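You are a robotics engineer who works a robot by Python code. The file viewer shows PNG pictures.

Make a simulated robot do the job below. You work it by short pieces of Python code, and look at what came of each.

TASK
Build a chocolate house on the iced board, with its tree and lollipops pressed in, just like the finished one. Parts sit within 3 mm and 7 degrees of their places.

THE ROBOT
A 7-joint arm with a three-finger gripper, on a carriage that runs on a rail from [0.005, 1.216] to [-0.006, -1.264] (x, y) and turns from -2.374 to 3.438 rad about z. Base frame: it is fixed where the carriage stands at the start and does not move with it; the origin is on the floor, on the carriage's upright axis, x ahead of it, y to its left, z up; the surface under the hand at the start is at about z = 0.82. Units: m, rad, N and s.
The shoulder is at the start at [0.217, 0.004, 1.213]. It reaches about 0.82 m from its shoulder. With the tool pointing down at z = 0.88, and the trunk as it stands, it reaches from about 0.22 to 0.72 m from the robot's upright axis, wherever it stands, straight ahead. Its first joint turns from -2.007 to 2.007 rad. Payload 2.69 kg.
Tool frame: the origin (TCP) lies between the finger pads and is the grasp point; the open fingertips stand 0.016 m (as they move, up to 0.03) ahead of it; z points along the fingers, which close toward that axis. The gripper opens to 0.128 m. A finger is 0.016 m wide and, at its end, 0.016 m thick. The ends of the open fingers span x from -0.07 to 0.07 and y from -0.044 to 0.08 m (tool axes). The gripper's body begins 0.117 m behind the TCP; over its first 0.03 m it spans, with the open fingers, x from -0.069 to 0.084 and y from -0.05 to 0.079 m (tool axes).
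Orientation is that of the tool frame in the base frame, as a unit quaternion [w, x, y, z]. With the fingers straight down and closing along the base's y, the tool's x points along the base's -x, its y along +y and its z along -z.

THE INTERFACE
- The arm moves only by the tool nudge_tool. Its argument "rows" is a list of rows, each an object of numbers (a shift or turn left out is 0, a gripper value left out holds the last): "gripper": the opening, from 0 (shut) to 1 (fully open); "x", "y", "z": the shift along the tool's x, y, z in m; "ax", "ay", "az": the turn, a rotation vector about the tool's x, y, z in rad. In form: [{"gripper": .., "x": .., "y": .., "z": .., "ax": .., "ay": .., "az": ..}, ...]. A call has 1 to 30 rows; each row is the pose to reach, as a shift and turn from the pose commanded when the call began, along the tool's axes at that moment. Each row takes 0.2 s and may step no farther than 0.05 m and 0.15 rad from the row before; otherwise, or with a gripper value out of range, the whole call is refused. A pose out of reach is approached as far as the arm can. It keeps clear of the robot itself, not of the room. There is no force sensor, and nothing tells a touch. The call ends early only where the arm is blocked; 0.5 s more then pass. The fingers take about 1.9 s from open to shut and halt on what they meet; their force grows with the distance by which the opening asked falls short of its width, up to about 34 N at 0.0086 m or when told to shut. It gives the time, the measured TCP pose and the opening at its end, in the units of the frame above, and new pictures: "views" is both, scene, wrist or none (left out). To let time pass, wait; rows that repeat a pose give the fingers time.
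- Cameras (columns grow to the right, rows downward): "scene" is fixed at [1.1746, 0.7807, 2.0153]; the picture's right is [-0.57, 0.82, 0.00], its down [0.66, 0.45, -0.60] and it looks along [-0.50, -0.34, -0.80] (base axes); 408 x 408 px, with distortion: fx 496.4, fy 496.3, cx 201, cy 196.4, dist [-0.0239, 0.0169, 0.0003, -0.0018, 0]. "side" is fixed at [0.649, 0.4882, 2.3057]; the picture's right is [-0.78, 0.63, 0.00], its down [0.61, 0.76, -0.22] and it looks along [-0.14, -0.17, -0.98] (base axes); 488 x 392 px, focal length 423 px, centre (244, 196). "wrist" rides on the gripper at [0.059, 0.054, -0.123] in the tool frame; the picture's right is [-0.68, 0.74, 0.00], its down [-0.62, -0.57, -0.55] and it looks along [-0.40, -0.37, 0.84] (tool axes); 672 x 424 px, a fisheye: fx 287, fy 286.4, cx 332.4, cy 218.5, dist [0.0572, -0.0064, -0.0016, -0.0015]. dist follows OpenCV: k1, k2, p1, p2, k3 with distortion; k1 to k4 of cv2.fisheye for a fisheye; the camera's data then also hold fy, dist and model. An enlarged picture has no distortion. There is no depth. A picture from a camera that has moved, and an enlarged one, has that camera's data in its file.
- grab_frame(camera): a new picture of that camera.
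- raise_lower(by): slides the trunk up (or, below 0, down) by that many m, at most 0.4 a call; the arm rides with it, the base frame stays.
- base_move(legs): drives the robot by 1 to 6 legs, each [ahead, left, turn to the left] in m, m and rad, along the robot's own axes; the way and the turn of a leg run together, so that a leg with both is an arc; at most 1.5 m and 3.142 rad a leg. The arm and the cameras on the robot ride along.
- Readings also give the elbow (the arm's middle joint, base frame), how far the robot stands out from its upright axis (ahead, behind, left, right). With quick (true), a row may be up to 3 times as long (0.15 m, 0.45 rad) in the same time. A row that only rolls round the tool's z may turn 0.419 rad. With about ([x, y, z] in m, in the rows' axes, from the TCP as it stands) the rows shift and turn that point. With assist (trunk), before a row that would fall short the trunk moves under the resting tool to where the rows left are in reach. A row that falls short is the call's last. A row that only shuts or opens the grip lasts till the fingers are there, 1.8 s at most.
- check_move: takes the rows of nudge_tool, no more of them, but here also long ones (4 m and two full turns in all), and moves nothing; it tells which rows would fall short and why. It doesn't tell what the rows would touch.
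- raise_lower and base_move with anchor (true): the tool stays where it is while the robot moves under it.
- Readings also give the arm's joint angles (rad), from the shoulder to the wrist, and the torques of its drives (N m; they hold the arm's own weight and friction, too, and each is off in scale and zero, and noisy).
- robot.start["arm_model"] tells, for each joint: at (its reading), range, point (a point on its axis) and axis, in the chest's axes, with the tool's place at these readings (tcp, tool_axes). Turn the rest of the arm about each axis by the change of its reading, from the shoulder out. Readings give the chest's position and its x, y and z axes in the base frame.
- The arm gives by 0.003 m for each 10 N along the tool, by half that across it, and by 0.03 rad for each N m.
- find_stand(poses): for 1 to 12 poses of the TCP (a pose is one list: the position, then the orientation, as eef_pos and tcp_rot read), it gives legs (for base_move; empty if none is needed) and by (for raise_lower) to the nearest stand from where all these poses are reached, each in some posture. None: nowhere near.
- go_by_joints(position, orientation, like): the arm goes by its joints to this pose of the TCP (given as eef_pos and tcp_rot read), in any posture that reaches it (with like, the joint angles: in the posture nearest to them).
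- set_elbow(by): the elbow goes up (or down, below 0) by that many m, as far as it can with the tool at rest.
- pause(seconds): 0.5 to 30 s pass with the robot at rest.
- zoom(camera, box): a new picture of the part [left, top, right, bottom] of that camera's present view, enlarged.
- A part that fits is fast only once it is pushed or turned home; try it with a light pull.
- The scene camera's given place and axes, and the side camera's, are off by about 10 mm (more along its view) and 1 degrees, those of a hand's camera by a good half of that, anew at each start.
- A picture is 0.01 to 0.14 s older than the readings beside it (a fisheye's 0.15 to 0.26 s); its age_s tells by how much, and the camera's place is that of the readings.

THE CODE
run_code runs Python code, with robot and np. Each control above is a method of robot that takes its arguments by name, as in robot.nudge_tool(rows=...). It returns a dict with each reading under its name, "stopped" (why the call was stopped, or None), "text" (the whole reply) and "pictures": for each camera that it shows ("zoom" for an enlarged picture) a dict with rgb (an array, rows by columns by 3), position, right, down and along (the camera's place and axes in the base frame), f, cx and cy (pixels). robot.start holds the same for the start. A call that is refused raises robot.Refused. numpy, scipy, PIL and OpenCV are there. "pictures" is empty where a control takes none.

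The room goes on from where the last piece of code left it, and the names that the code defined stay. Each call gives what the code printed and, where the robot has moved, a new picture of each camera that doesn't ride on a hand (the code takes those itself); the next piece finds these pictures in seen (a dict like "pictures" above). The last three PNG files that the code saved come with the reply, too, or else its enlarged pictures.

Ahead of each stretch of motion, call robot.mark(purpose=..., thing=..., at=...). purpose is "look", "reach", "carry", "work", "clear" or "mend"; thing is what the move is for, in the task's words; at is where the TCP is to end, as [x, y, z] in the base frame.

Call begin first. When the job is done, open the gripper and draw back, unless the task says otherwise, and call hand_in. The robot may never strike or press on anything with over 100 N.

Request:
begin()

```text
The code runs in /workdir/runs/start0.
clock: 0.0
eef_pos: [0.5715, 0.1502, 1.069]
tcp_rot: [0.0, 0.0, 1.0, 0.0]
opening: 0.1279
joint angles: [-0.024, -0.37, 0.539, 1.681, -0.291, 1.079, 0.103]
joint torques: [0.4, 1.07, -16.48, -5.26, -0.08, -0.08, 0.08]
elbow: [0.3805, 0.0734, 1.4616]
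trunk travel left (down, up): [-0.85, 0.14]
robot x, y, heading: [-0.0027, -0.0023, 0.001]
stands out: [0.652, 0.218, 1.427, 1.474]
chest position: [-0.0009, -0.0001, 1.2331]
chest axes: [[1.0, 0.0, 0.0], [0.0, 1.0, 0.0], [0.0, 0.0, 1.0]]
at 0 s; pictures: scene, side
```

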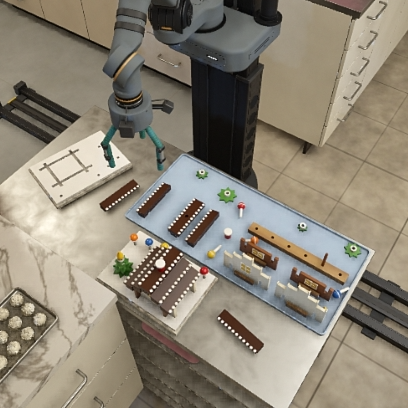

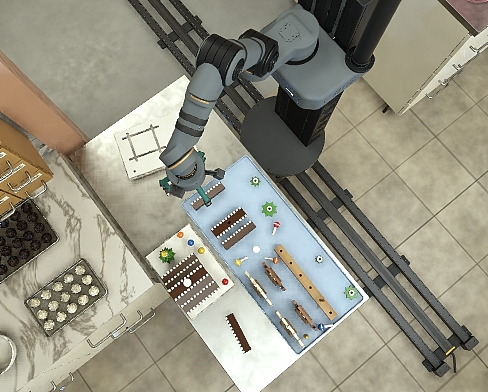

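```python
import cv2, pickle
from PIL import Image
print(robot.start.keys())
print(robot.start['arm_model'])
for k,v in robot.start['pictures'].items():
    print(k,{a:b for a,b in v.items() if a!='rgb'})
def save(p,name):
    Image.fromarray(p['rgb'] if isinstance(p,dict) else p).save(name)
r=robot.zoom(camera='scene',box=[90,220,230,340]); 
print(r['text'])
Z={}
Z['house_sc']=r['pictures']['zoom']; print({a:b for a,b in Z['house_sc'].items() if a!='rgb'}, Z['house_sc']['rgb'].shape)
save(Z['house_sc'],'a.png')
r=robot.zoom(camera='side',box=[140,220,250,320]); Z['house_sd']=r['pictures']['zoom']; save(Z['house_sd'],'b.png')
r=robot.grab_frame(camera='wrist'); Z['w0']=r['pictures']['wrist']; save(Z['w0'],'c.png'); print({a:b for a,b in Z['w0'].items() if a!='rgb'})
```

```text
dict_keys(['stopped', 'text', 'clock', 'eef_pos', 'tcp_rot', 'opening', 'joint angles', 'joint torques', 'elbow', 'trunk travel left (down, up)', 'robot x, y, heading', 'stands out', 'chest position', 'chest axes', 'pictures', 'arm_model'])
{'at': [-0.02374, -0.36949, 0.53966, 1.68005, -0.29095, 1.07896, 0.10245], 'range': [[-1.95477, 1.95477], [-2.35619, 2.35619], [-0.31416, 2.70526], [0.03491, 2.56563], [-2.86234, 2.86234], [-2.86234, 2.86234], [-3.00197, 3.00197]], 'point': [[0.06, 0.0, -0.1], [0.217, 0.0037, -0.02], [0.217, 0.0037, 0.0], [0.3811, 0.0718, 0.2284], [0.4556, 0.1027, 0.2113], [0.5722, 0.1511, 0.1155], [0.5722, 0.1511, 0.0455]], 'axis': [[0.0, 0.0, -1.0], [0.0, 0.0, -1.0], [-0.3832, 0.9237, 0.0], [-0.3832, 0.9237, 0.0], [0.7359, 0.3053, -0.6043], [-0.0885, 0.8614, -0.5002], [-0.0001, 0.0, -1.0]], 'slides': [False, False, False, False, False, False, False], 'tcp': [0.5722, 0.1511, -0.1645], 'tool_axes': [[-1.0, 0.0001, 0.0001], [0.0001, 1.0, 0.0], [-0.0001, 0.0, -1.0]]}
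scene {'position': array([1.1746, 0.7807, 2.0153]), 'right': array([-0.5665,  0.824 ,  0.    ]), 'down': array([ 0.6576,  0.4521, -0.6027]), 'along': array([-0.4966, -0.3414, -0.798 ]), 'f': 496.4, 'cx': 201.0, 'cy': 196.4, 'fy': 496.3, 'dist': array([-0.0239,  0.0169,  0.0003, -0.0018,  0.    ]), 'model': 'radial', 'age_s': 0.096}
wrist {'position': array([0.5124, 0.2059, 1.1916]), 'right': array([ 6.776e-01,  7.354e-01, -3.000e-04]), 'down': array([ 0.6149, -0.5665,  0.5486]), 'along': array([ 0.4033, -0.3719, -0.836 ]), 'f': 287.0, 'cx': 332.4, 'cy': 218.5, 'fy': 286.4, 'dist': array([ 0.0572, -0.0064, -0.0016, -0.0015]), 'model': 'fisheye', 'age_s': 0.248}
side {'position': array([0.649 , 0.4882, 2.3057]), 'right': array([-0.7804,  0.6252,  0.    ]), 'down': array([ 0.6102,  0.7617, -0.2181]), 'along': array([-0.1364, -0.1702, -0.9759]), 'f': 423.3, 'cx': 244.0, 'cy': 196.0, 'age_s': 0.068}
2.91 times; it has an f, cx and cy of its own
{'position': array([1.1746, 0.7807, 2.0153]), 'right': array([-0.5665,  0.824 ,  0.    ]), 'down': array([ 0.6576,  0.4521, -0.6027]), 'along': array([-0.4966, -0.3414, -0.798 ]), 'f': 1445.0, 'cx': 323.2, 'cy': -39.9, 'age_s': 0.096} (408, 408, 3)
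{'position': array([0.5124, 0.2059, 1.1916]), 'right': array([ 6.776e-01,  7.354e-01, -3.000e-04]), 'down': array([ 0.6149, -0.5665,  0.5486]), 'along': array([ 0.4033, -0.3719, -0.836 ]), 'f': 287.0, 'cx': 332.4, 'cy': 218.5, 'fy': 286.4, 'dist': array([ 0.0572, -0.0064, -0.0016, -0.0015]), 'model': 'fisheye', 'age_s': 0.248}
at 0 s; pictures: a.png, b.png, c.png
```

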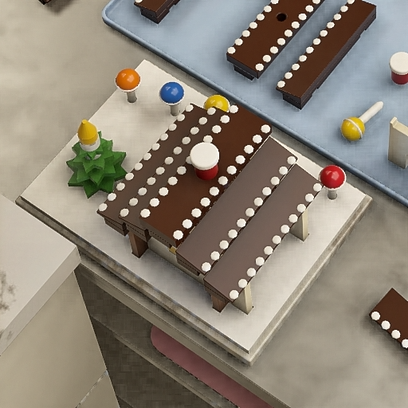

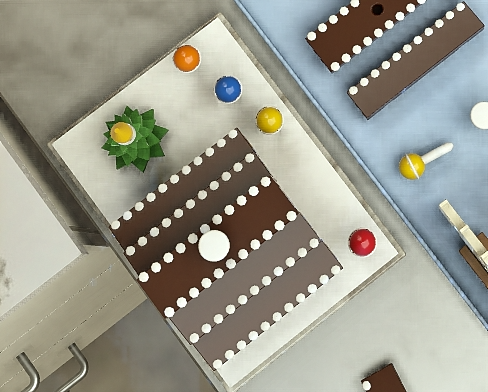

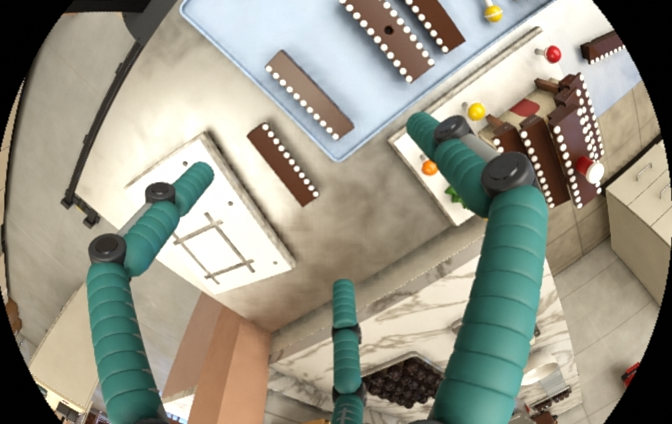

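```python
def zoom(cam,box,name=None,key=None):
    r=robot.zoom(camera=cam,box=[int(round(b)) for b in box]); p=r['pictures']['zoom']
    if name: save(p,name)
    if key: Z[key]=p
    return p
def up(p,s=2): 
    im=p['rgb'] if isinstance(p,dict) else p
    return cv2.resize(im,None,fx=s,fy=s,interpolation=cv2.INTER_CUBIC)
a=zoom('scene',[215,210,365,340],key='tray2_sc'); save(up(a),'a.png')
b=zoom('scene',[120,150,260,270],key='tray1_sc'); save(up(b),'b.png')
c=zoom('scene',[25,115,145,225],key='board_sc'); save(up(c),'c.png')
```

```text
at 0 s; pictures: a.png, b.png, c.png
```

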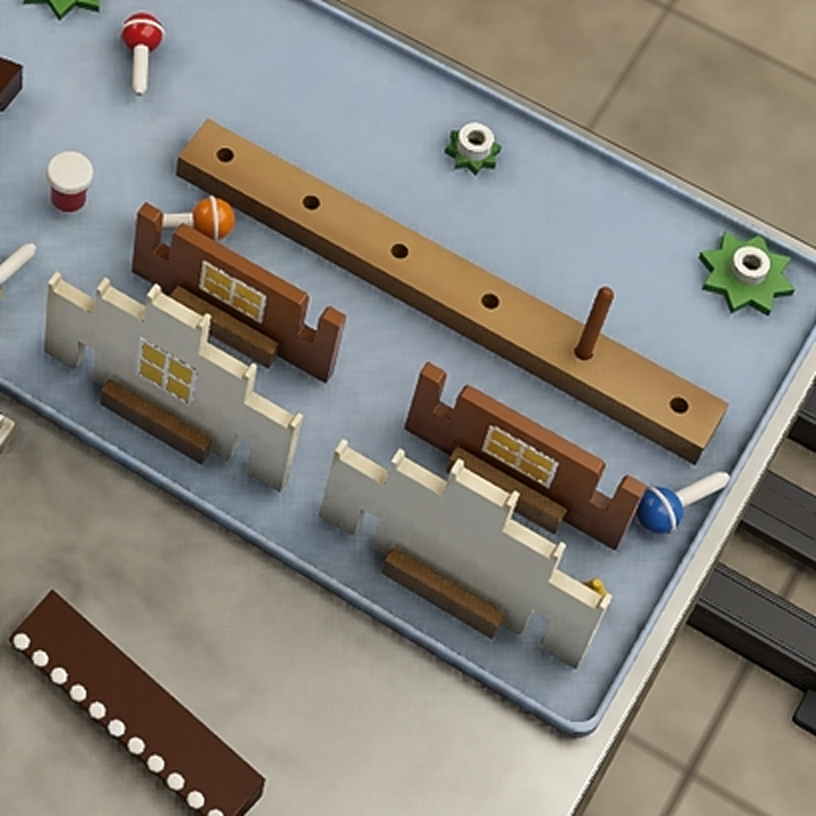

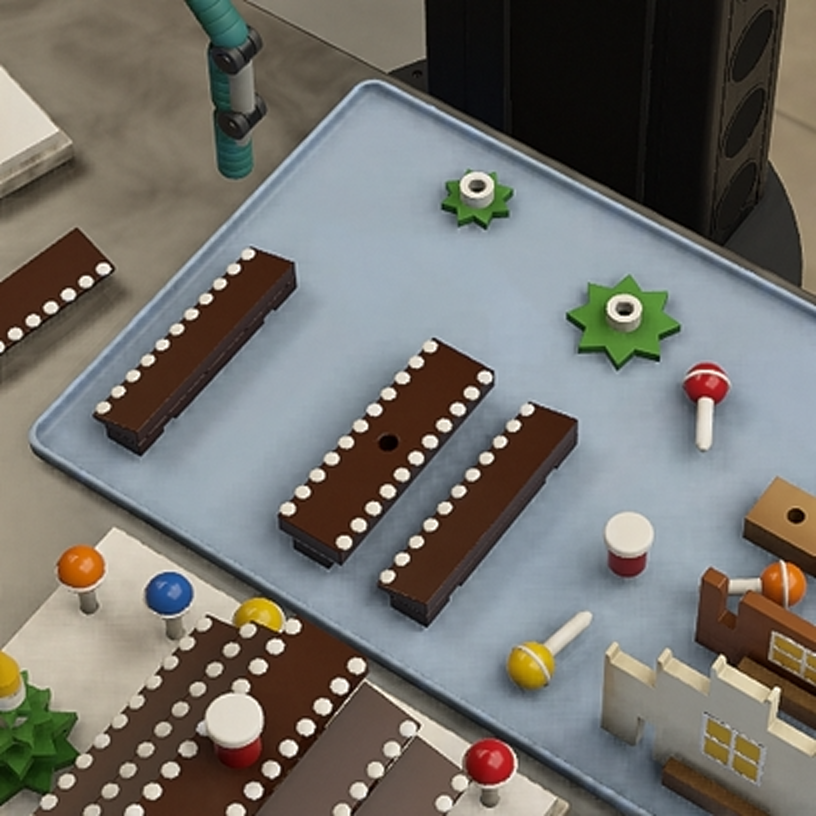

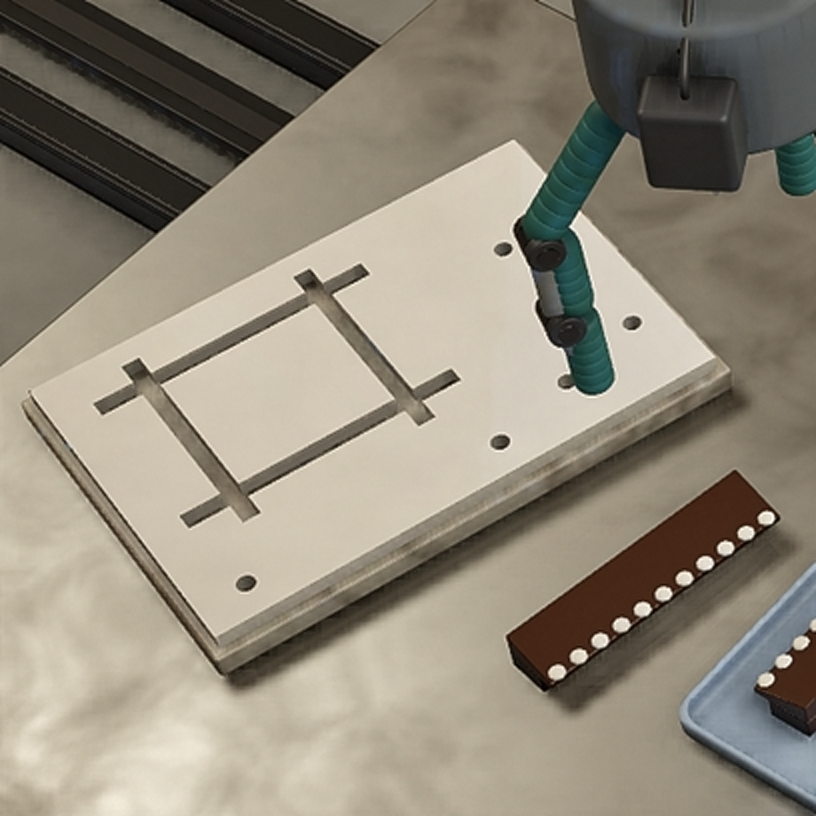

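```python
a=zoom('side',[240,235,365,360],key='tray2_sd'); save(up(a),'a.png')
b=zoom('side',[180,150,310,280],key='tray1_sd'); save(up(b),'b.png')
c=zoom('side',[105,105,205,195],key='board_sd'); save(up(c),'c.png')
print(a['rgb'].shape)
```

```text
(392, 488, 3)
at 0 s; pictures: a.png, b.png, c.png
```

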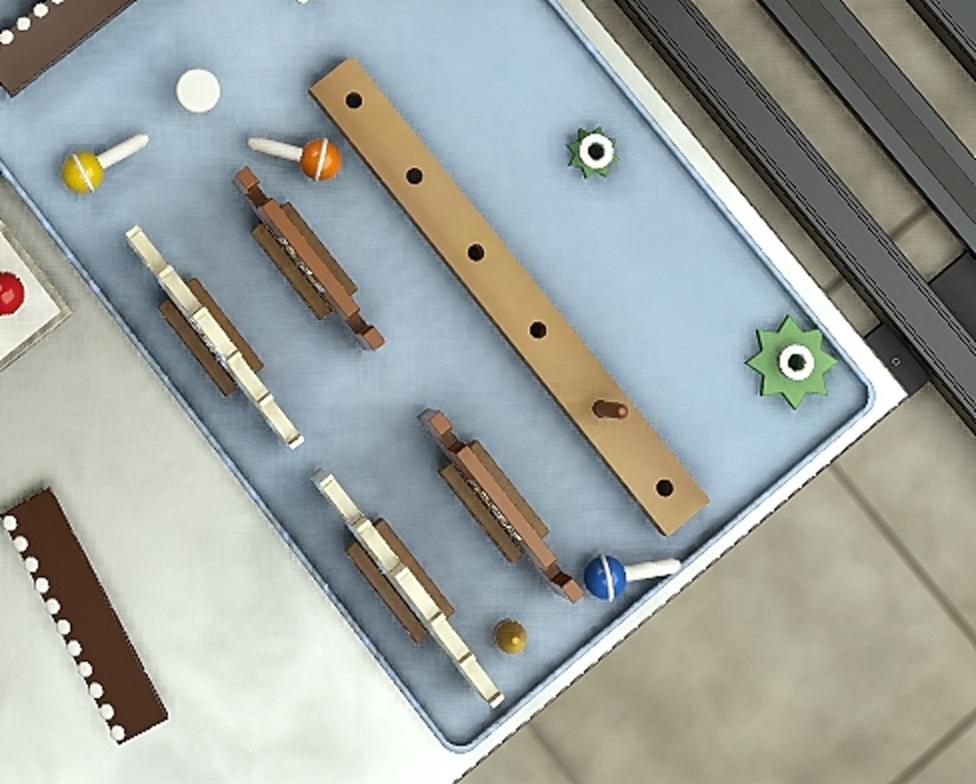

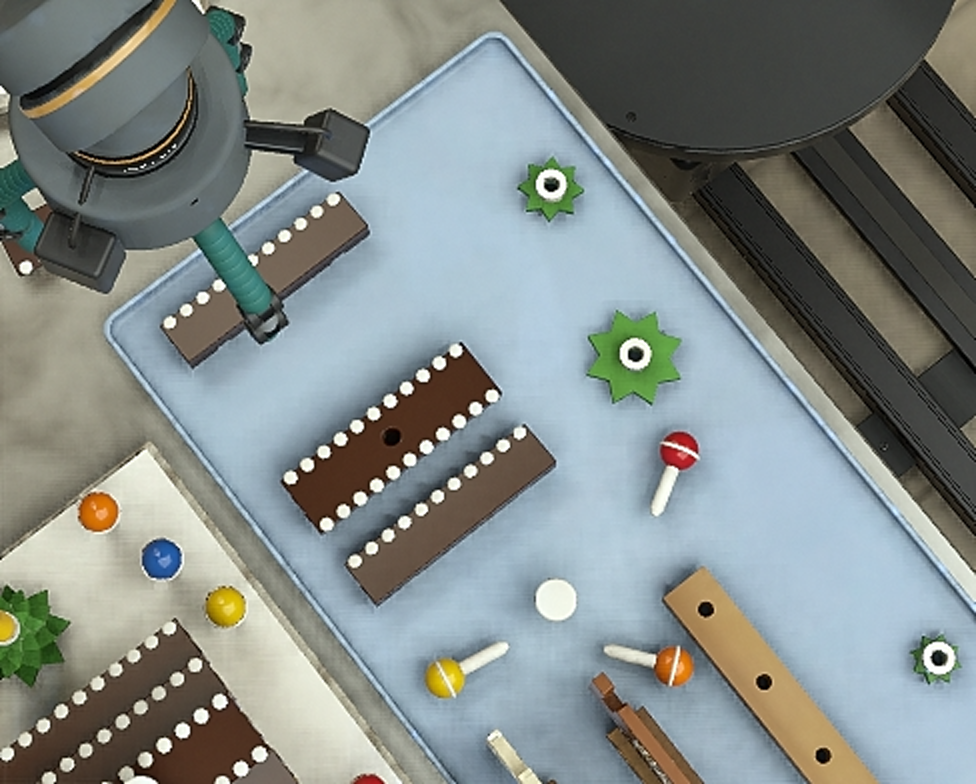

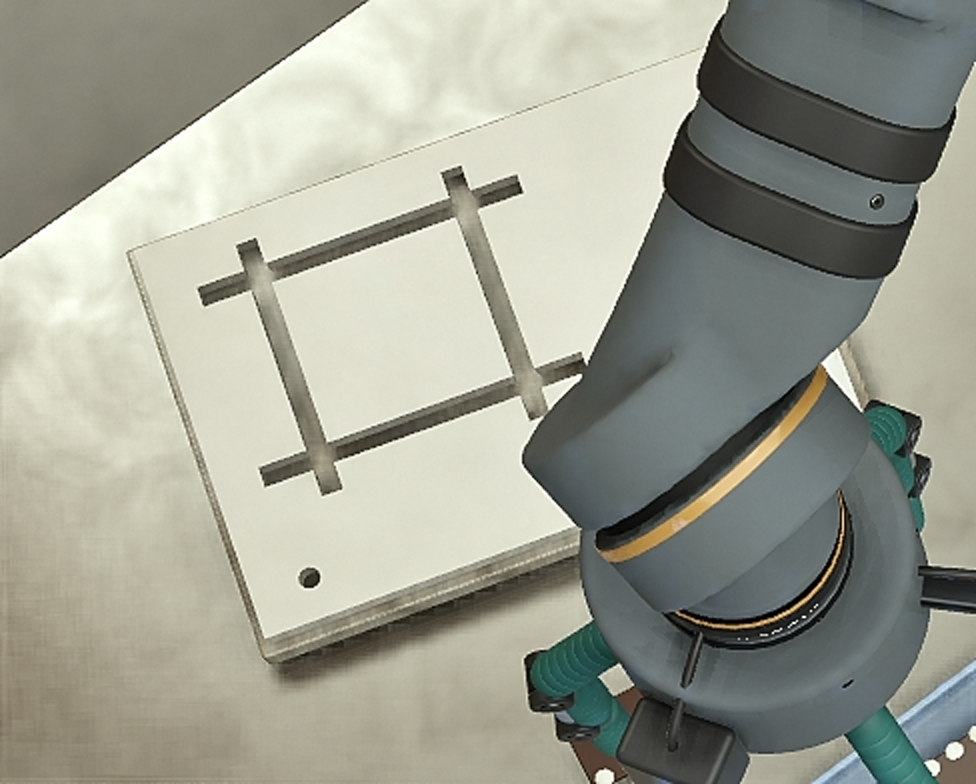

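```python
a=zoom('wrist',[460,40,630,220],key='house_w0'); save(up(a),'a.png'); print({k:v for k,v in a.items() if k!='rgb'},a['rgb'].shape)
b=zoom('scene',[118,255,186,323],key='house_sc2'); save(up(b),'b.png')
c=zoom('scene',[100,225,168,293],key='house_sc3'); save(up(c),'c.png')
```

```text
{'position': array([0.5124, 0.2059, 1.1916]), 'right': array([ 6.776e-01,  7.354e-01, -3.000e-04]), 'down': array([ 0.6149, -0.5665,  0.5486]), 'along': array([ 0.4033, -0.3719, -0.836 ]), 'f': 312.3, 'cx': 2.2, 'cy': 669.5, 'age_s': 0.248} (672, 672, 3)
at 0 s; pictures: a.png, b.png, c.png
```

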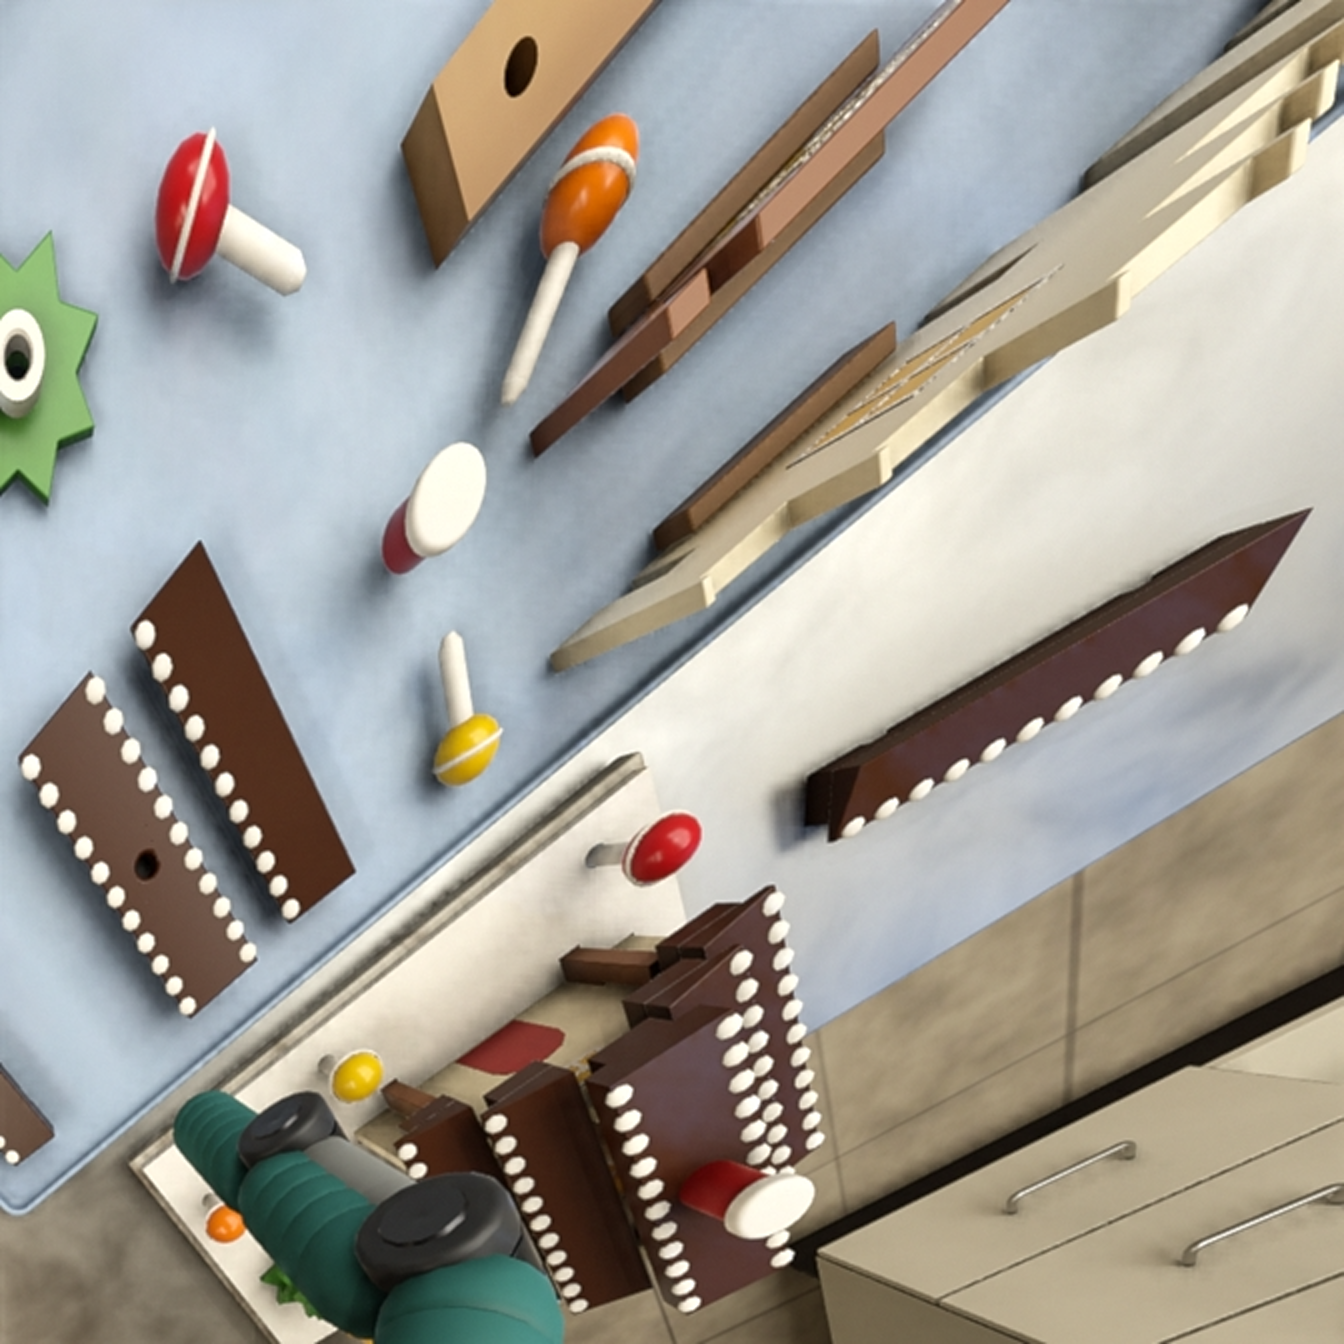

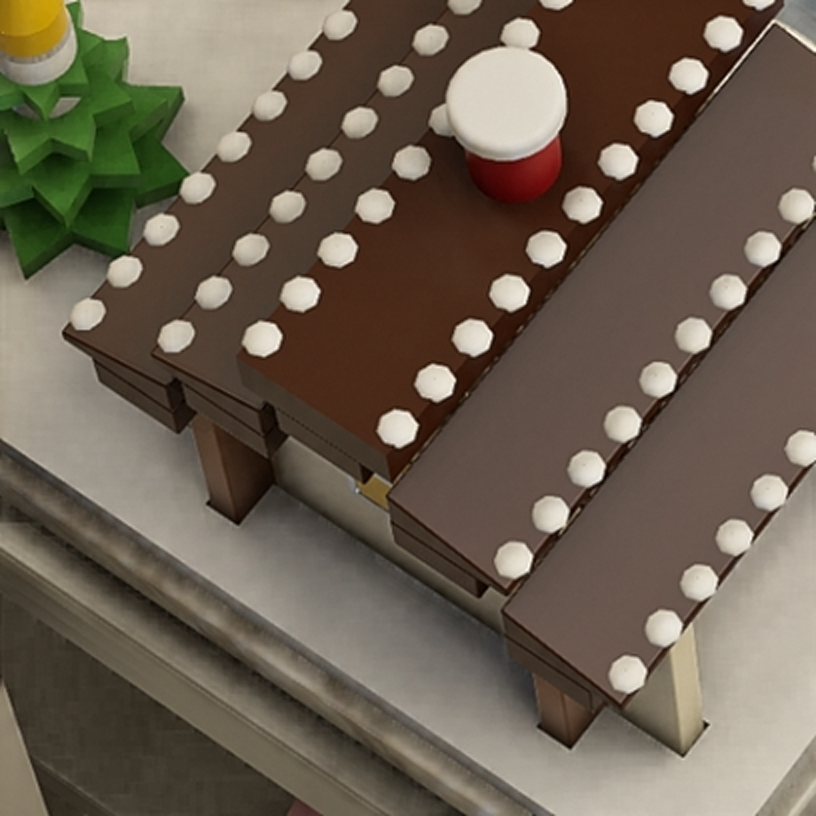

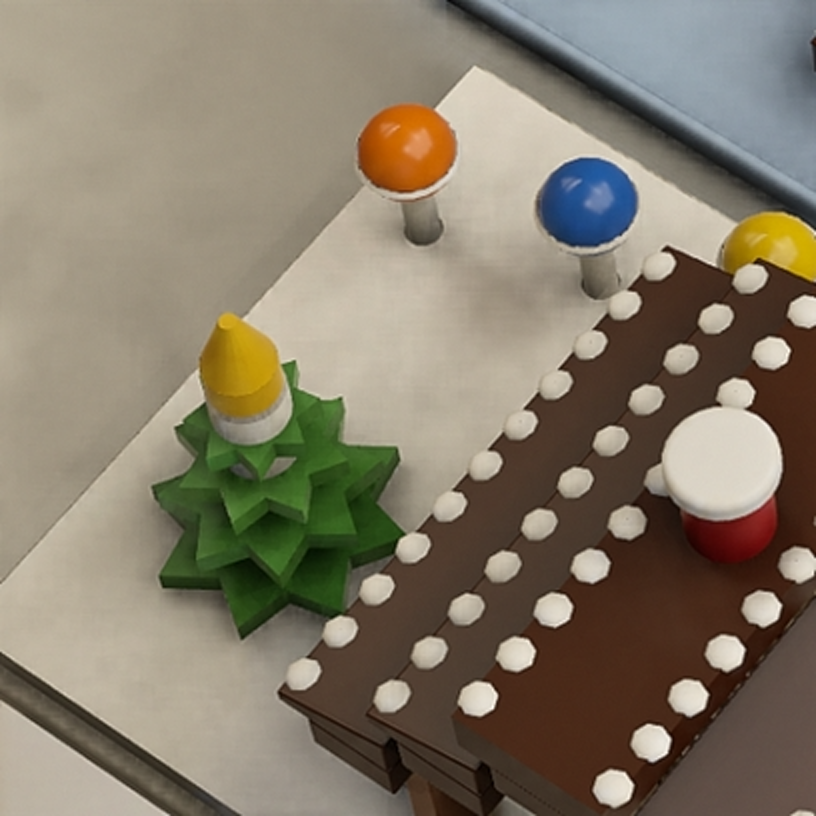

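```python
import time
from scipy.spatial.transform import Rotation as Rot
from scipy.optimize import least_squares
np.set_printoptions(precision=4,suppress=True,linewidth=150)
BASE={k:robot.start['pictures'][k] for k in ('scene','side','wrist')}
def mosaic(cam,box,S=6):
    P=BASE[cam]; H,W=P['rgb'].shape[:2]
    tw,th=W/S,H/S
    F=P['f']*S; CX=(P['cx']-box[0])*S; CY=(P['cy']-box[1])*S
    w,h=int((box[2]-box[0])*S),int((box[3]-box[1])*S)
    acc=np.zeros((h,w,3),np.float32); wt=np.zeros((h,w),np.float32)
    nx=max(1,int(np.ceil((box[2]-box[0]-tw)/(tw-5)))+1); ny=max(1,int(np.ceil((box[3]-box[1]-th)/(th-5)))+1)
    for x in (np.linspace(box[0],box[2]-tw,nx) if nx>1 else [box[0]]):
        for y in (np.linspace(box[1],box[3]-th,ny) if ny>1 else [box[1]]):
            p=robot.zoom(camera=cam,box=[float(x),float(y),float(x+tw),float(y+th)])['pictures']['zoom']
            s=F/p['f']; M=np.array([[s,0,CX-s*p['cx']],[0,s,CY-s*p['cy']]])
            hh,ww=p['rgb'].shape[:2]
            m=np.minimum.outer(np.minimum(np.arange(hh),np.arange(hh)[::-1]),np.minimum(np.arange(ww),np.arange(ww)[::-1])).clip(0,15).astype(np.float32)+1e-3
            mw=cv2.warpAffine(m,M,(w,h)); acc+=cv2.warpAffine(p['rgb'].astype(np.float32),M,(w,h),flags=cv2.INTER_CUBIC,borderMode=cv2.BORDER_REPLICATE)*mw[...,None]; wt+=mw
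    im=(acc/np.maximum(wt,1e-6)[...,None]).clip(0,255).astype(np.uint8)
    return dict(rgb=im,position=p['position'],right=p['right'],down=p['down'],along=p['along'],f=F,cx=CX,cy=CY,cam=cam)
t=time.time()
SC0=mosaic('scene',[20,80,385,365]); print(time.time()-t)
SD0=mosaic('side',[105,110,375,365]); print(time.time()-t)
save(SC0,'a.png'); save(SD0,'b.png'); print(SC0['rgb'].shape,SD0['rgb'].shape)
pickle.dump((SC0,SD0),open('m0.pkl','wb'))
```

```text
38.440831422805786
59.905776500701904
(1710, 2190, 3) (1530, 1620, 3)
at 0 s; pictures: b.png
```

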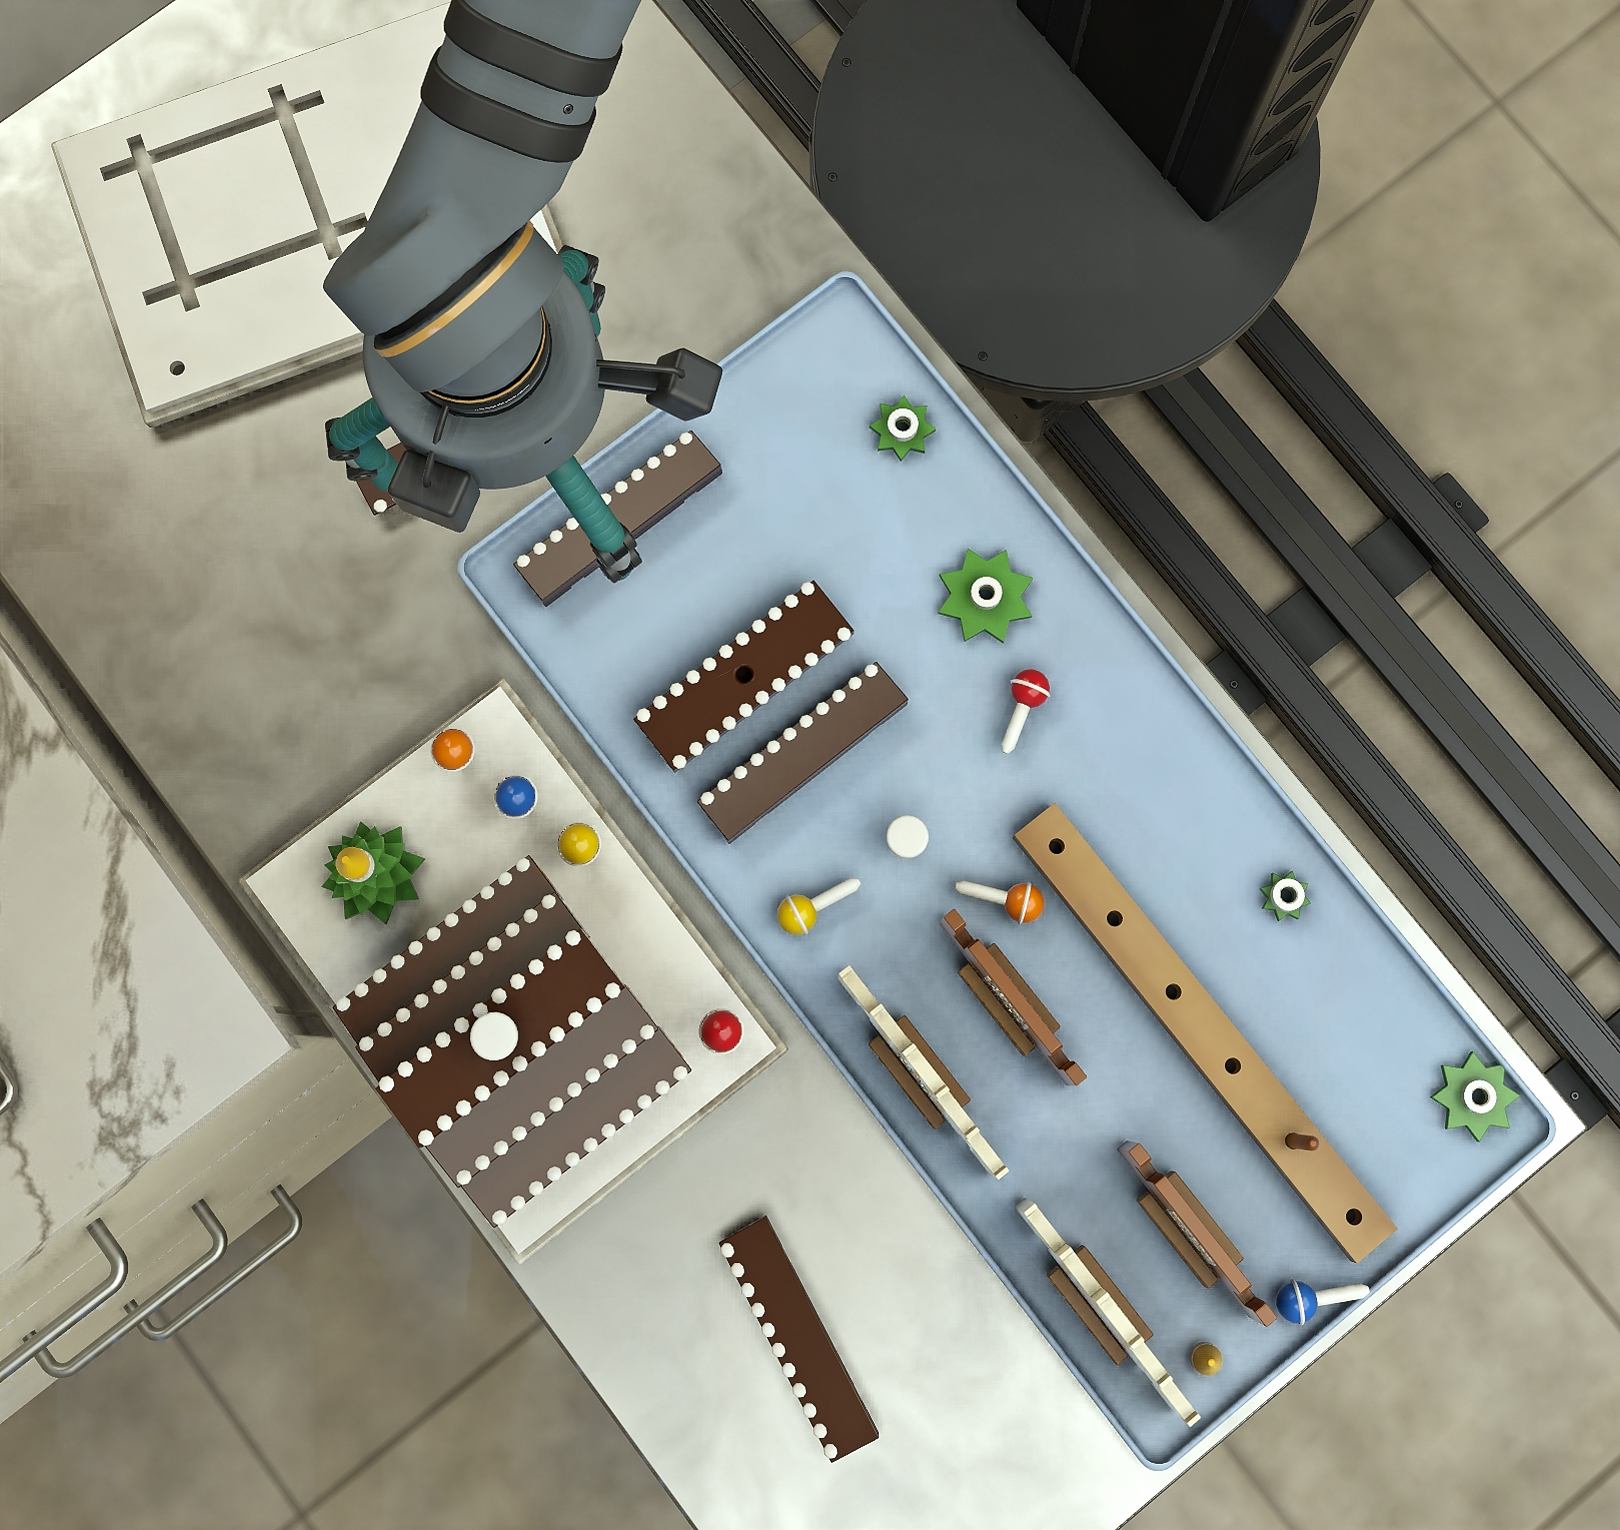

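View /workdir/runs/start0/a.png

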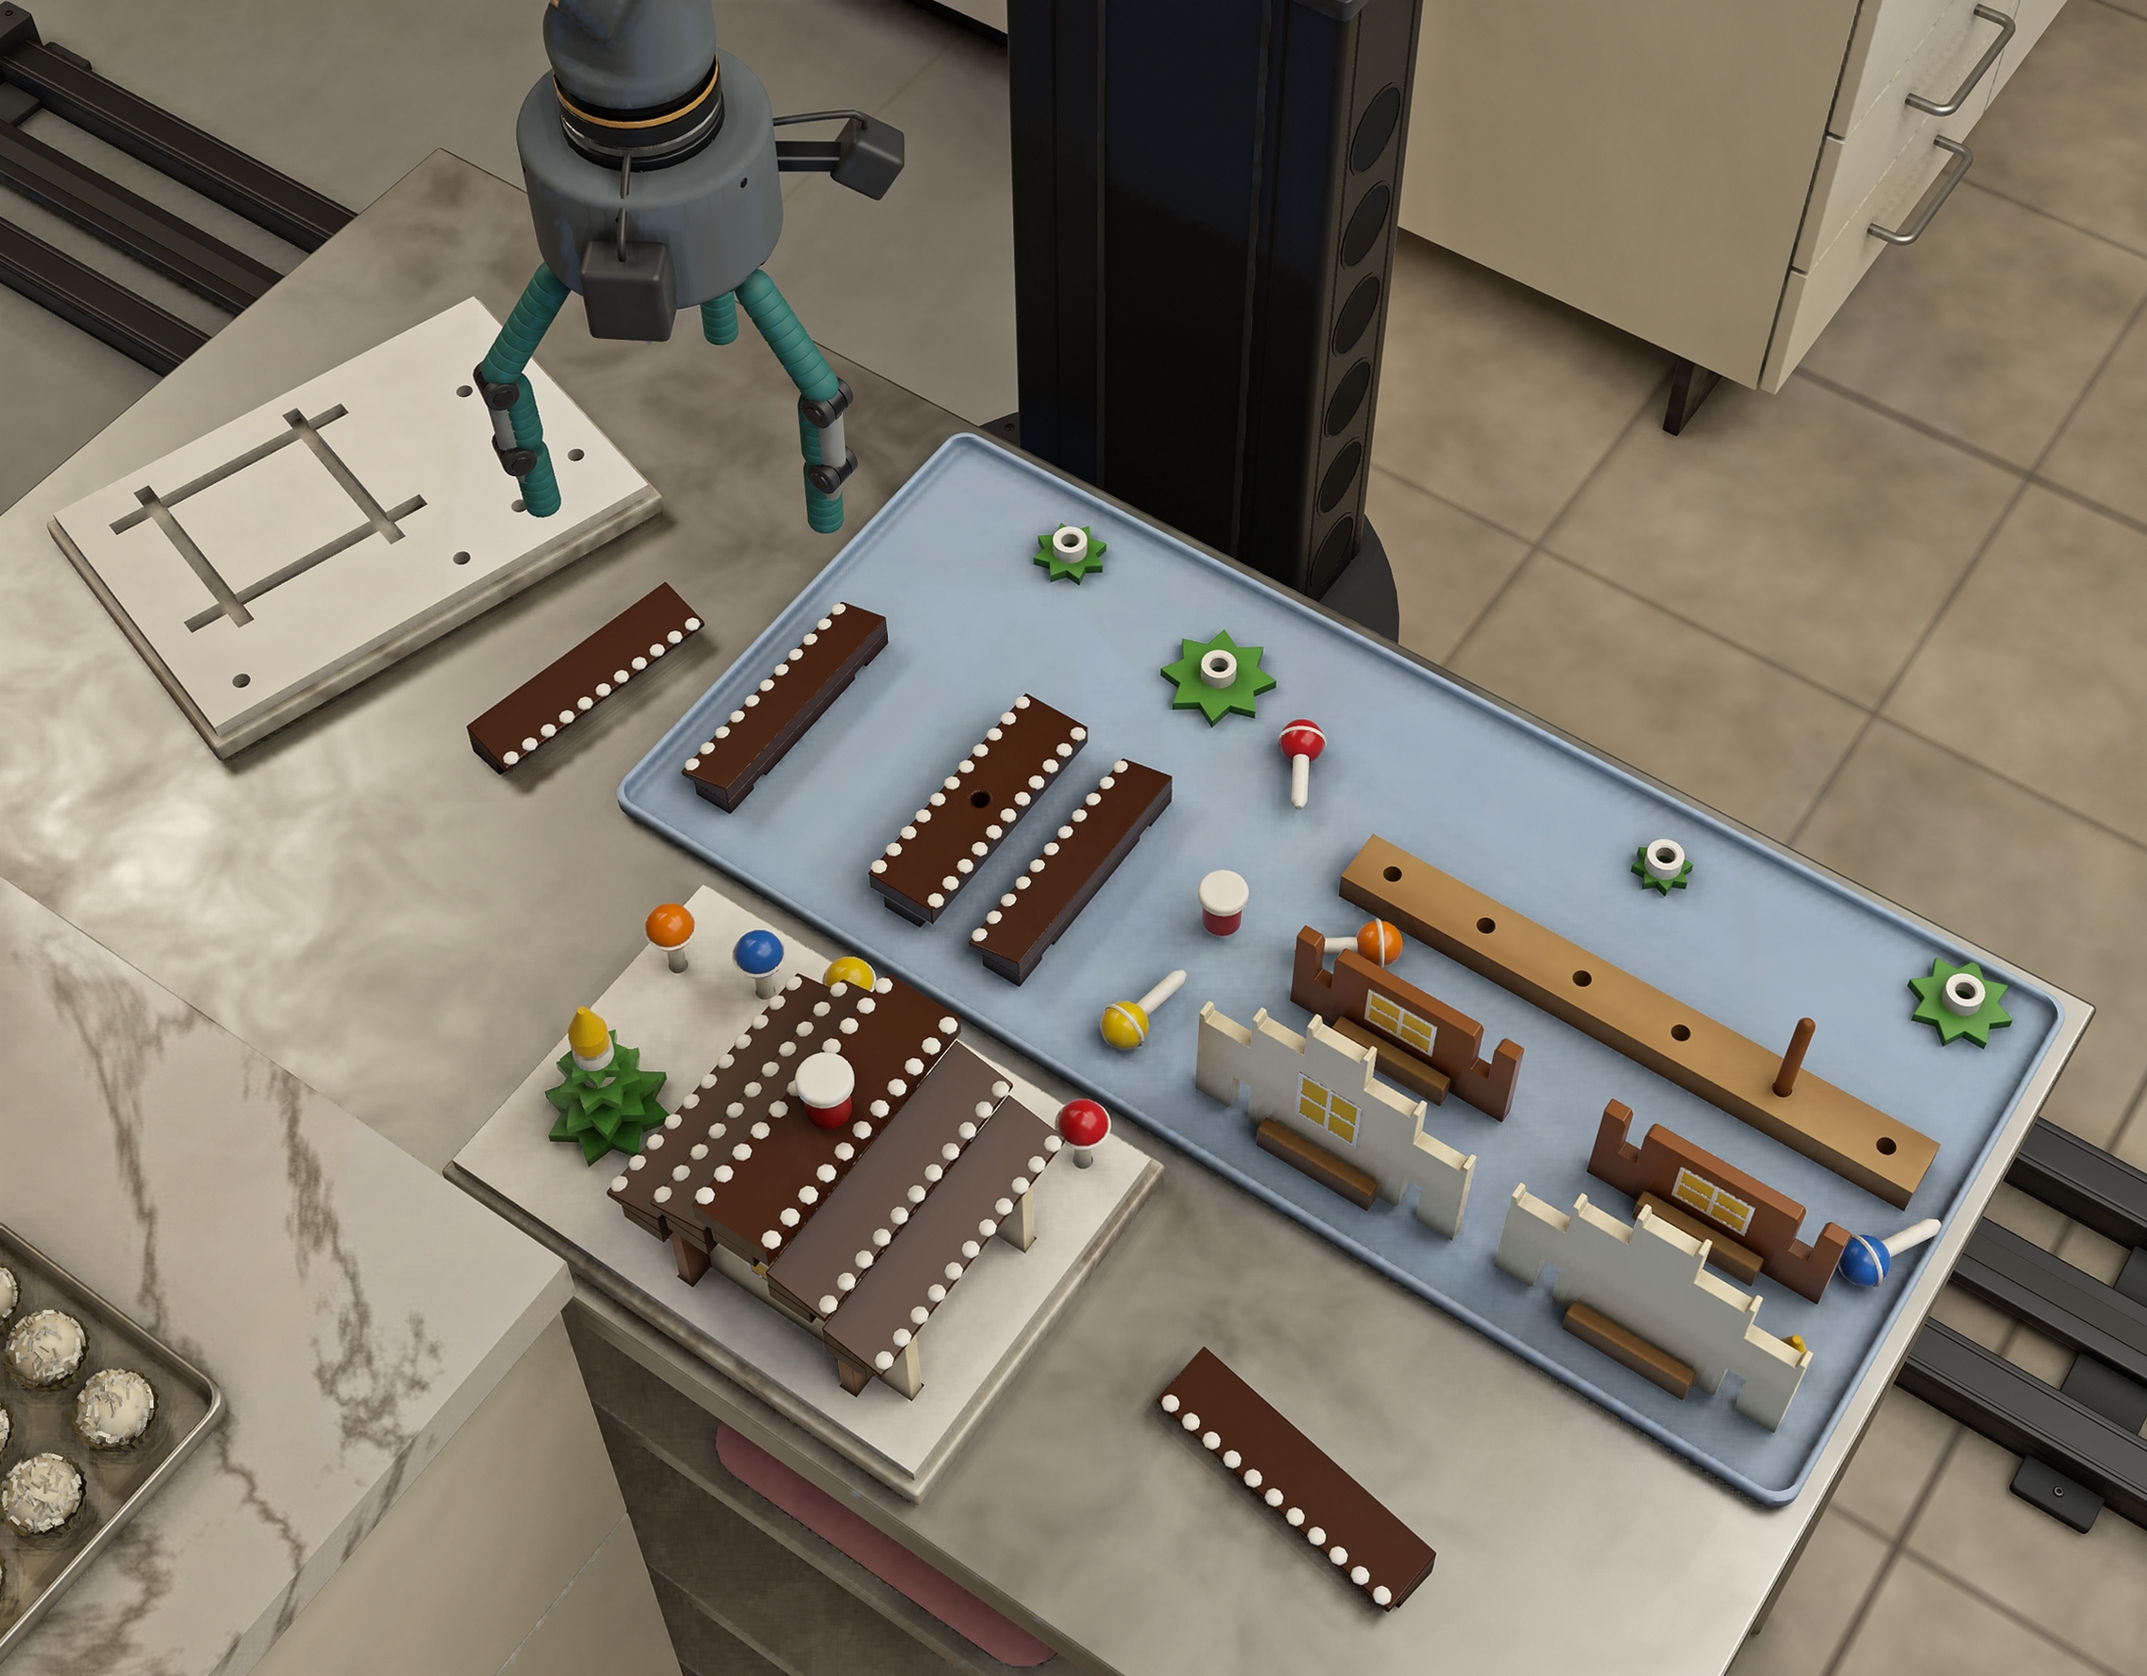

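```python
CAL={c:np.zeros(6) for c in ('scene','side','wrist')}
def campose(p,cal=None):
    c=(cal or CAL)[p['cam']]
    R=np.array([p['right'],p['down'],p['along']]).T
    U,_,Vt=np.linalg.svd(R); R=U@Vt
    return R@Rot.from_rotvec(c[:3]).as_matrix()@p.get('Rv',np.eye(3)), np.array(p['position'])+R@c[3:]
def proj(p,X,cal=None):
    R,t=campose(p,cal); Y=(np.asarray(X,float)-t)@R
    return np.stack([p['f']*Y[...,0]/Y[...,2]+p['cx'],p['f']*Y[...,1]/Y[...,2]+p['cy']],-1)
def ray(p,uv,cal=None):
    R,t=campose(p,cal); uv=np.asarray(uv,float)
    d=np.stack([(uv[...,0]-p['cx'])/p['f'],(uv[...,1]-p['cy'])/p['f'],np.ones(uv.shape[:-1])],-1)@R.T
    return t,d/np.linalg.norm(d,axis=-1,keepdims=True)
def onz(p,uv,z):
    t,d=ray(p,uv); return t+d*((z-t[2])/d[...,2])[...,None]
def tri(obs,cal=None):
    A=np.zeros((3,3));b=np.zeros(3);rs=[]
    for p,uv in obs:
        t,d=ray(p,uv,cal); M=np.eye(3)-np.outer(d,d); A+=M;b+=M@t; rs.append((t,M))
    X=np.linalg.solve(A,b); return X,max(np.linalg.norm(M@(X-t)) for t,M in rs)
def blob(p,uv,r,kind='white'):
    im=p['rgb'].astype(float); uv=np.array(uv,float)
    for it in range(3):
        x0,y0=int(round(uv[0]))-r,int(round(uv[1]))-r
        w=im[y0:y0+2*r+1,x0:x0+2*r+1]
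        g=w.min(2) if kind=='white' else -w.mean(2)
        c=np.median(g[r-2:r+3,r-2:r+3]); bg=np.percentile(g,10)
        m=(g>(c+bg)/2).astype(np.uint8)
        n,l=cv2.connectedComponents(m,connectivity=4)
        if l[r,r]==0: return None
        ys,xs=np.nonzero(l==l[r,r]); uv=np.array([xs.mean()+x0,ys.mean()+y0])
    return uv
k=2190/2184
pairs={ # scene(display px), side
'h1':((1416,888),(1056,846),'dark'),'h2':((1511,941),(1115,918),'dark'),'h3':((1609,995),(1173,991),'dark'),'h4':((1709,1050),(1232,1065),'dark'),'h6':((1918,1165),(1354,1216),'dark'),
'ridgehole':((996,813),(744,674),'dark'),'bred':((245,692),(177,368),'dark'),
}
OBS={}
for n,(a,b,kd) in pairs.items():
    OBS[n]=[(SC0,blob(SC0,np.array(a)*k,16,kd)),(SD0,blob(SD0,b,14,kd))]
man={'bc1':((55,526),(55,143)),'bc2':((222,744),(148,410)),'mc1':((461,1183),(243,879)),'mc2':((714,901),(499,681)),'mc3':((1171,1178),(778,1047)),'mc4':((931,1500),(518,1256)),
'ho1':((1397,850),(1054,804)),'ho2':((1364,889),(1015,835)),'ho3':((1973,1166),(1397,1229)),'ho4':((1943,1211),(1357,1262)),
's1':((1088,549),(902,424)),'s2':((1239,676),(986,592)),'s3':((1694,869),(1288,894)),'s4':((1997,1006),(1480,1097)),
'chim':((1244,905),(907,836)),'mchim':((838,1096),(493,1035))}
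for n,(a,b) in man.items(): OBS[n]=[(SC0,np.array(a)*k),(SD0,np.array(b,float))]
rows={'pA':((703,778),(852,620),(523,561),(686,438)),'pRa':((894,881),(1039,714),(643,715),(808,588)),'pRb':((951,916),(1097,746),(679,762),(844,634)),
'pB':((996,951),(1140,779),(707,798),(871,670)),'pD':((1190,1427),(1406,1623),(727,1250),(830,1451)),
'm1':((630,1203),(806,999),(343,1003),(523,864)),'m2':((674,1215),(853,1005),(366,1043),(548,901)),'m3':((717,1216),(898,1002),(386,1083),(573,938)),
'm4':((784,1261),(964,1043),(426,1137),(613,990)),'m5':((842,1326),(1017,1107),(464,1178),(647,1031)),'m6':((899,1384),(1071,1163),(499,1218),(681,1073))}
for n,(a0,a1,b0,b1) in rows.items():
    for j,(a,b) in enumerate(((a0,b0),(a1,b1))):
        ua,ub=blob(SC0,np.array(a)*k,12),blob(SD0,b,10)
        if ua is not None and ub is not None and np.linalg.norm(ua-np.array(a)*k)<2.5 and np.linalg.norm(ub-b)<2.5: OBS[n+'_%d'%(j*10)]=[(SC0,ua),(SD0,ub)]
        else: OBS[n+'_%d'%(j*10)]=[(SC0,np.array(a)*k),(SD0,np.array(b,float))]
for n,o in OBS.items():
    X,e=tri(o); print(n,X,round(e*1e3,1))
```

```text
h1 [0.4652 0.4712 0.8621] 7.7
h2 [0.466  0.5224 0.8636] 7.3
h3 [0.4669 0.5736 0.8651] 7.0
h4 [0.4679 0.6246 0.8669] 6.6
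h6 [0.4696 0.7263 0.8699] 6.0
ridgehole [0.5415 0.2849 0.8628] 9.2
bred [ 0.6873 -0.0688  0.8532] 12.0
bc1 [ 0.6622 -0.2319  0.847 ] 13.2
bc2 [ 0.7155 -0.0591  0.8496] 12.7
mc1 [0.8321 0.202  0.8595] 12.6
mc2 [0.6524 0.1998 0.854 ] 10.9
mc3 [0.6569 0.4607 0.8668] 8.4
mc4 [0.8348 0.461  0.8727] 10.1
ho1 [0.4509 0.4523 0.861 ] 7.8
ho2 [0.4797 0.4518 0.8636] 7.6
ho3 [0.4554 0.746  0.8686] 5.7
ho4 [0.4843 0.7447 0.8715] 5.5
s1 [0.3755 0.224  0.8523] 8.7
s2 [0.4017 0.3328 0.854 ] 8.1
s3 [0.3809 0.5729 0.8606] 6.6
s4 [0.3728 0.7218 0.8659] 5.0
chim [0.5288 0.4156 0.8809] 8.2
mchim [0.7628 0.3707 1.0032] 9.6
pA_0 [0.5992 0.1511 0.8524] 10.1
pA_10 [0.4797 0.1511 0.8505] 9.4
pRa_0 [0.6007 0.2677 0.864 ] 9.6
pRa_10 [0.4815 0.2679 0.8619] 8.6
pRb_0 [0.6012 0.3017 0.8649] 9.4
pRb_10 [0.4821 0.302  0.8627] 8.6
pB_0 [0.6015 0.327  0.8581] 9.2
pB_10 [0.4825 0.3275 0.8562] 8.7
pD_0 [0.746  0.5287 0.8631] 8.8
pD_10 [0.7673 0.6444 0.8674] 8.2
m1_0 [0.8207 0.3015 0.931 ] 10.7
m1_10 [0.7026 0.3016 0.9291] 9.5
m2_0 [0.8214 0.3282 0.9511] 10.3
m2_10 [0.7032 0.3284 0.9492] 9.6
m3_0 [0.8217 0.3541 0.9791] 10.1
m3_10 [0.7038 0.354  0.9774] 9.0
m4_0 [0.8221 0.3879 0.9801] 9.9
m4_10 [0.704  0.3882 0.9779] 9.1
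m5_0 [0.8223 0.4138 0.9537] 9.8
m5_10 [0.7041 0.4139 0.9515] 8.9
m6_0 [0.8229 0.4407 0.9358] 9.6
m6_10 [0.7044 0.441  0.9329] 8.7
at 0 s; pictures: none, as the robot has not moved
```

```python
def fish(Y):
    P=BASE['wrist']; Y=np.asarray(Y,float); r=np.hypot(Y[...,0],Y[...,1]); th=np.arctan2(r,Y[...,2]); k=P['dist']
    td=th*(1+k[0]*th**2+k[1]*th**4+k[2]*th**6+k[3]*th**8); s=td/np.maximum(r,1e-9)
    return np.stack([P['f']*Y[...,0]*s+P['cx'],P['fy']*Y[...,1]*s+P['cy']],-1)
def wpose():
    r=robot.grab_frame(camera='wrist'); p=r['pictures']['wrist']; p['cam']='wrist'; return p,r
def wview(X,half,size=700,P=None,upv=None):
    """pinhole view of the hand camera, aimed at X, half = half width in m at X"""
    if P is None: P,_=wpose()
    R,t=campose(P); Y=(np.array(X)-t)@R; D=np.linalg.norm(Y); z=Y/D
    d=np.array([0,1,0.]) if upv is None else -np.array(upv,float)@R
    x=np.cross(d,z); x/=np.linalg.norm(x); Rv=np.array([x,np.cross(z,x),z]).T
    a=half/D; F=size/2/a
    g=np.linspace(-a,a,5); G=np.array([[u,v,1] for u in g for v in g])@Rv.T; U=fish(G)
    box=[max(0,U[:,0].min()),max(0,U[:,1].min()),min(672,U[:,0].max()),min(424,U[:,1].max())]
    p=robot.zoom(camera='wrist',box=[float(b) for b in box])['pictures']['zoom']
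    K=np.array([[p['f'],0,p['cx']],[0,p['f'],p['cy']],[0,0,1]]); c=(size-1)/2; Kv=np.array([[F,0,c],[0,F,c],[0,0,1]])
    im=cv2.warpPerspective(p['rgb'],K@Rv@np.linalg.inv(Kv),(size,size),flags=cv2.INTER_CUBIC|cv2.WARP_INVERSE_MAP)
    return dict(rgb=im,position=p['position'],right=p['right'],down=p['down'],along=p['along'],f=F,cx=c,cy=c,cam='wrist',Rv=Rv)
P,r=wpose(); print(r.keys())
W0a=wview([0.58,-0.13,0.84],0.14,900,P); W0b=wview([0.54,0.22,0.84],0.13,900,P); W0c=wview([0.74,0.35,0.9],0.13,900,P)
save(W0a,'a.png');save(W0b,'b.png');save(W0c,'c.png')
```

```text
dict_keys(['stopped', 'text', 'taken', 'pictures'])
at 0 s; pictures: a.png, b.png, c.png
```

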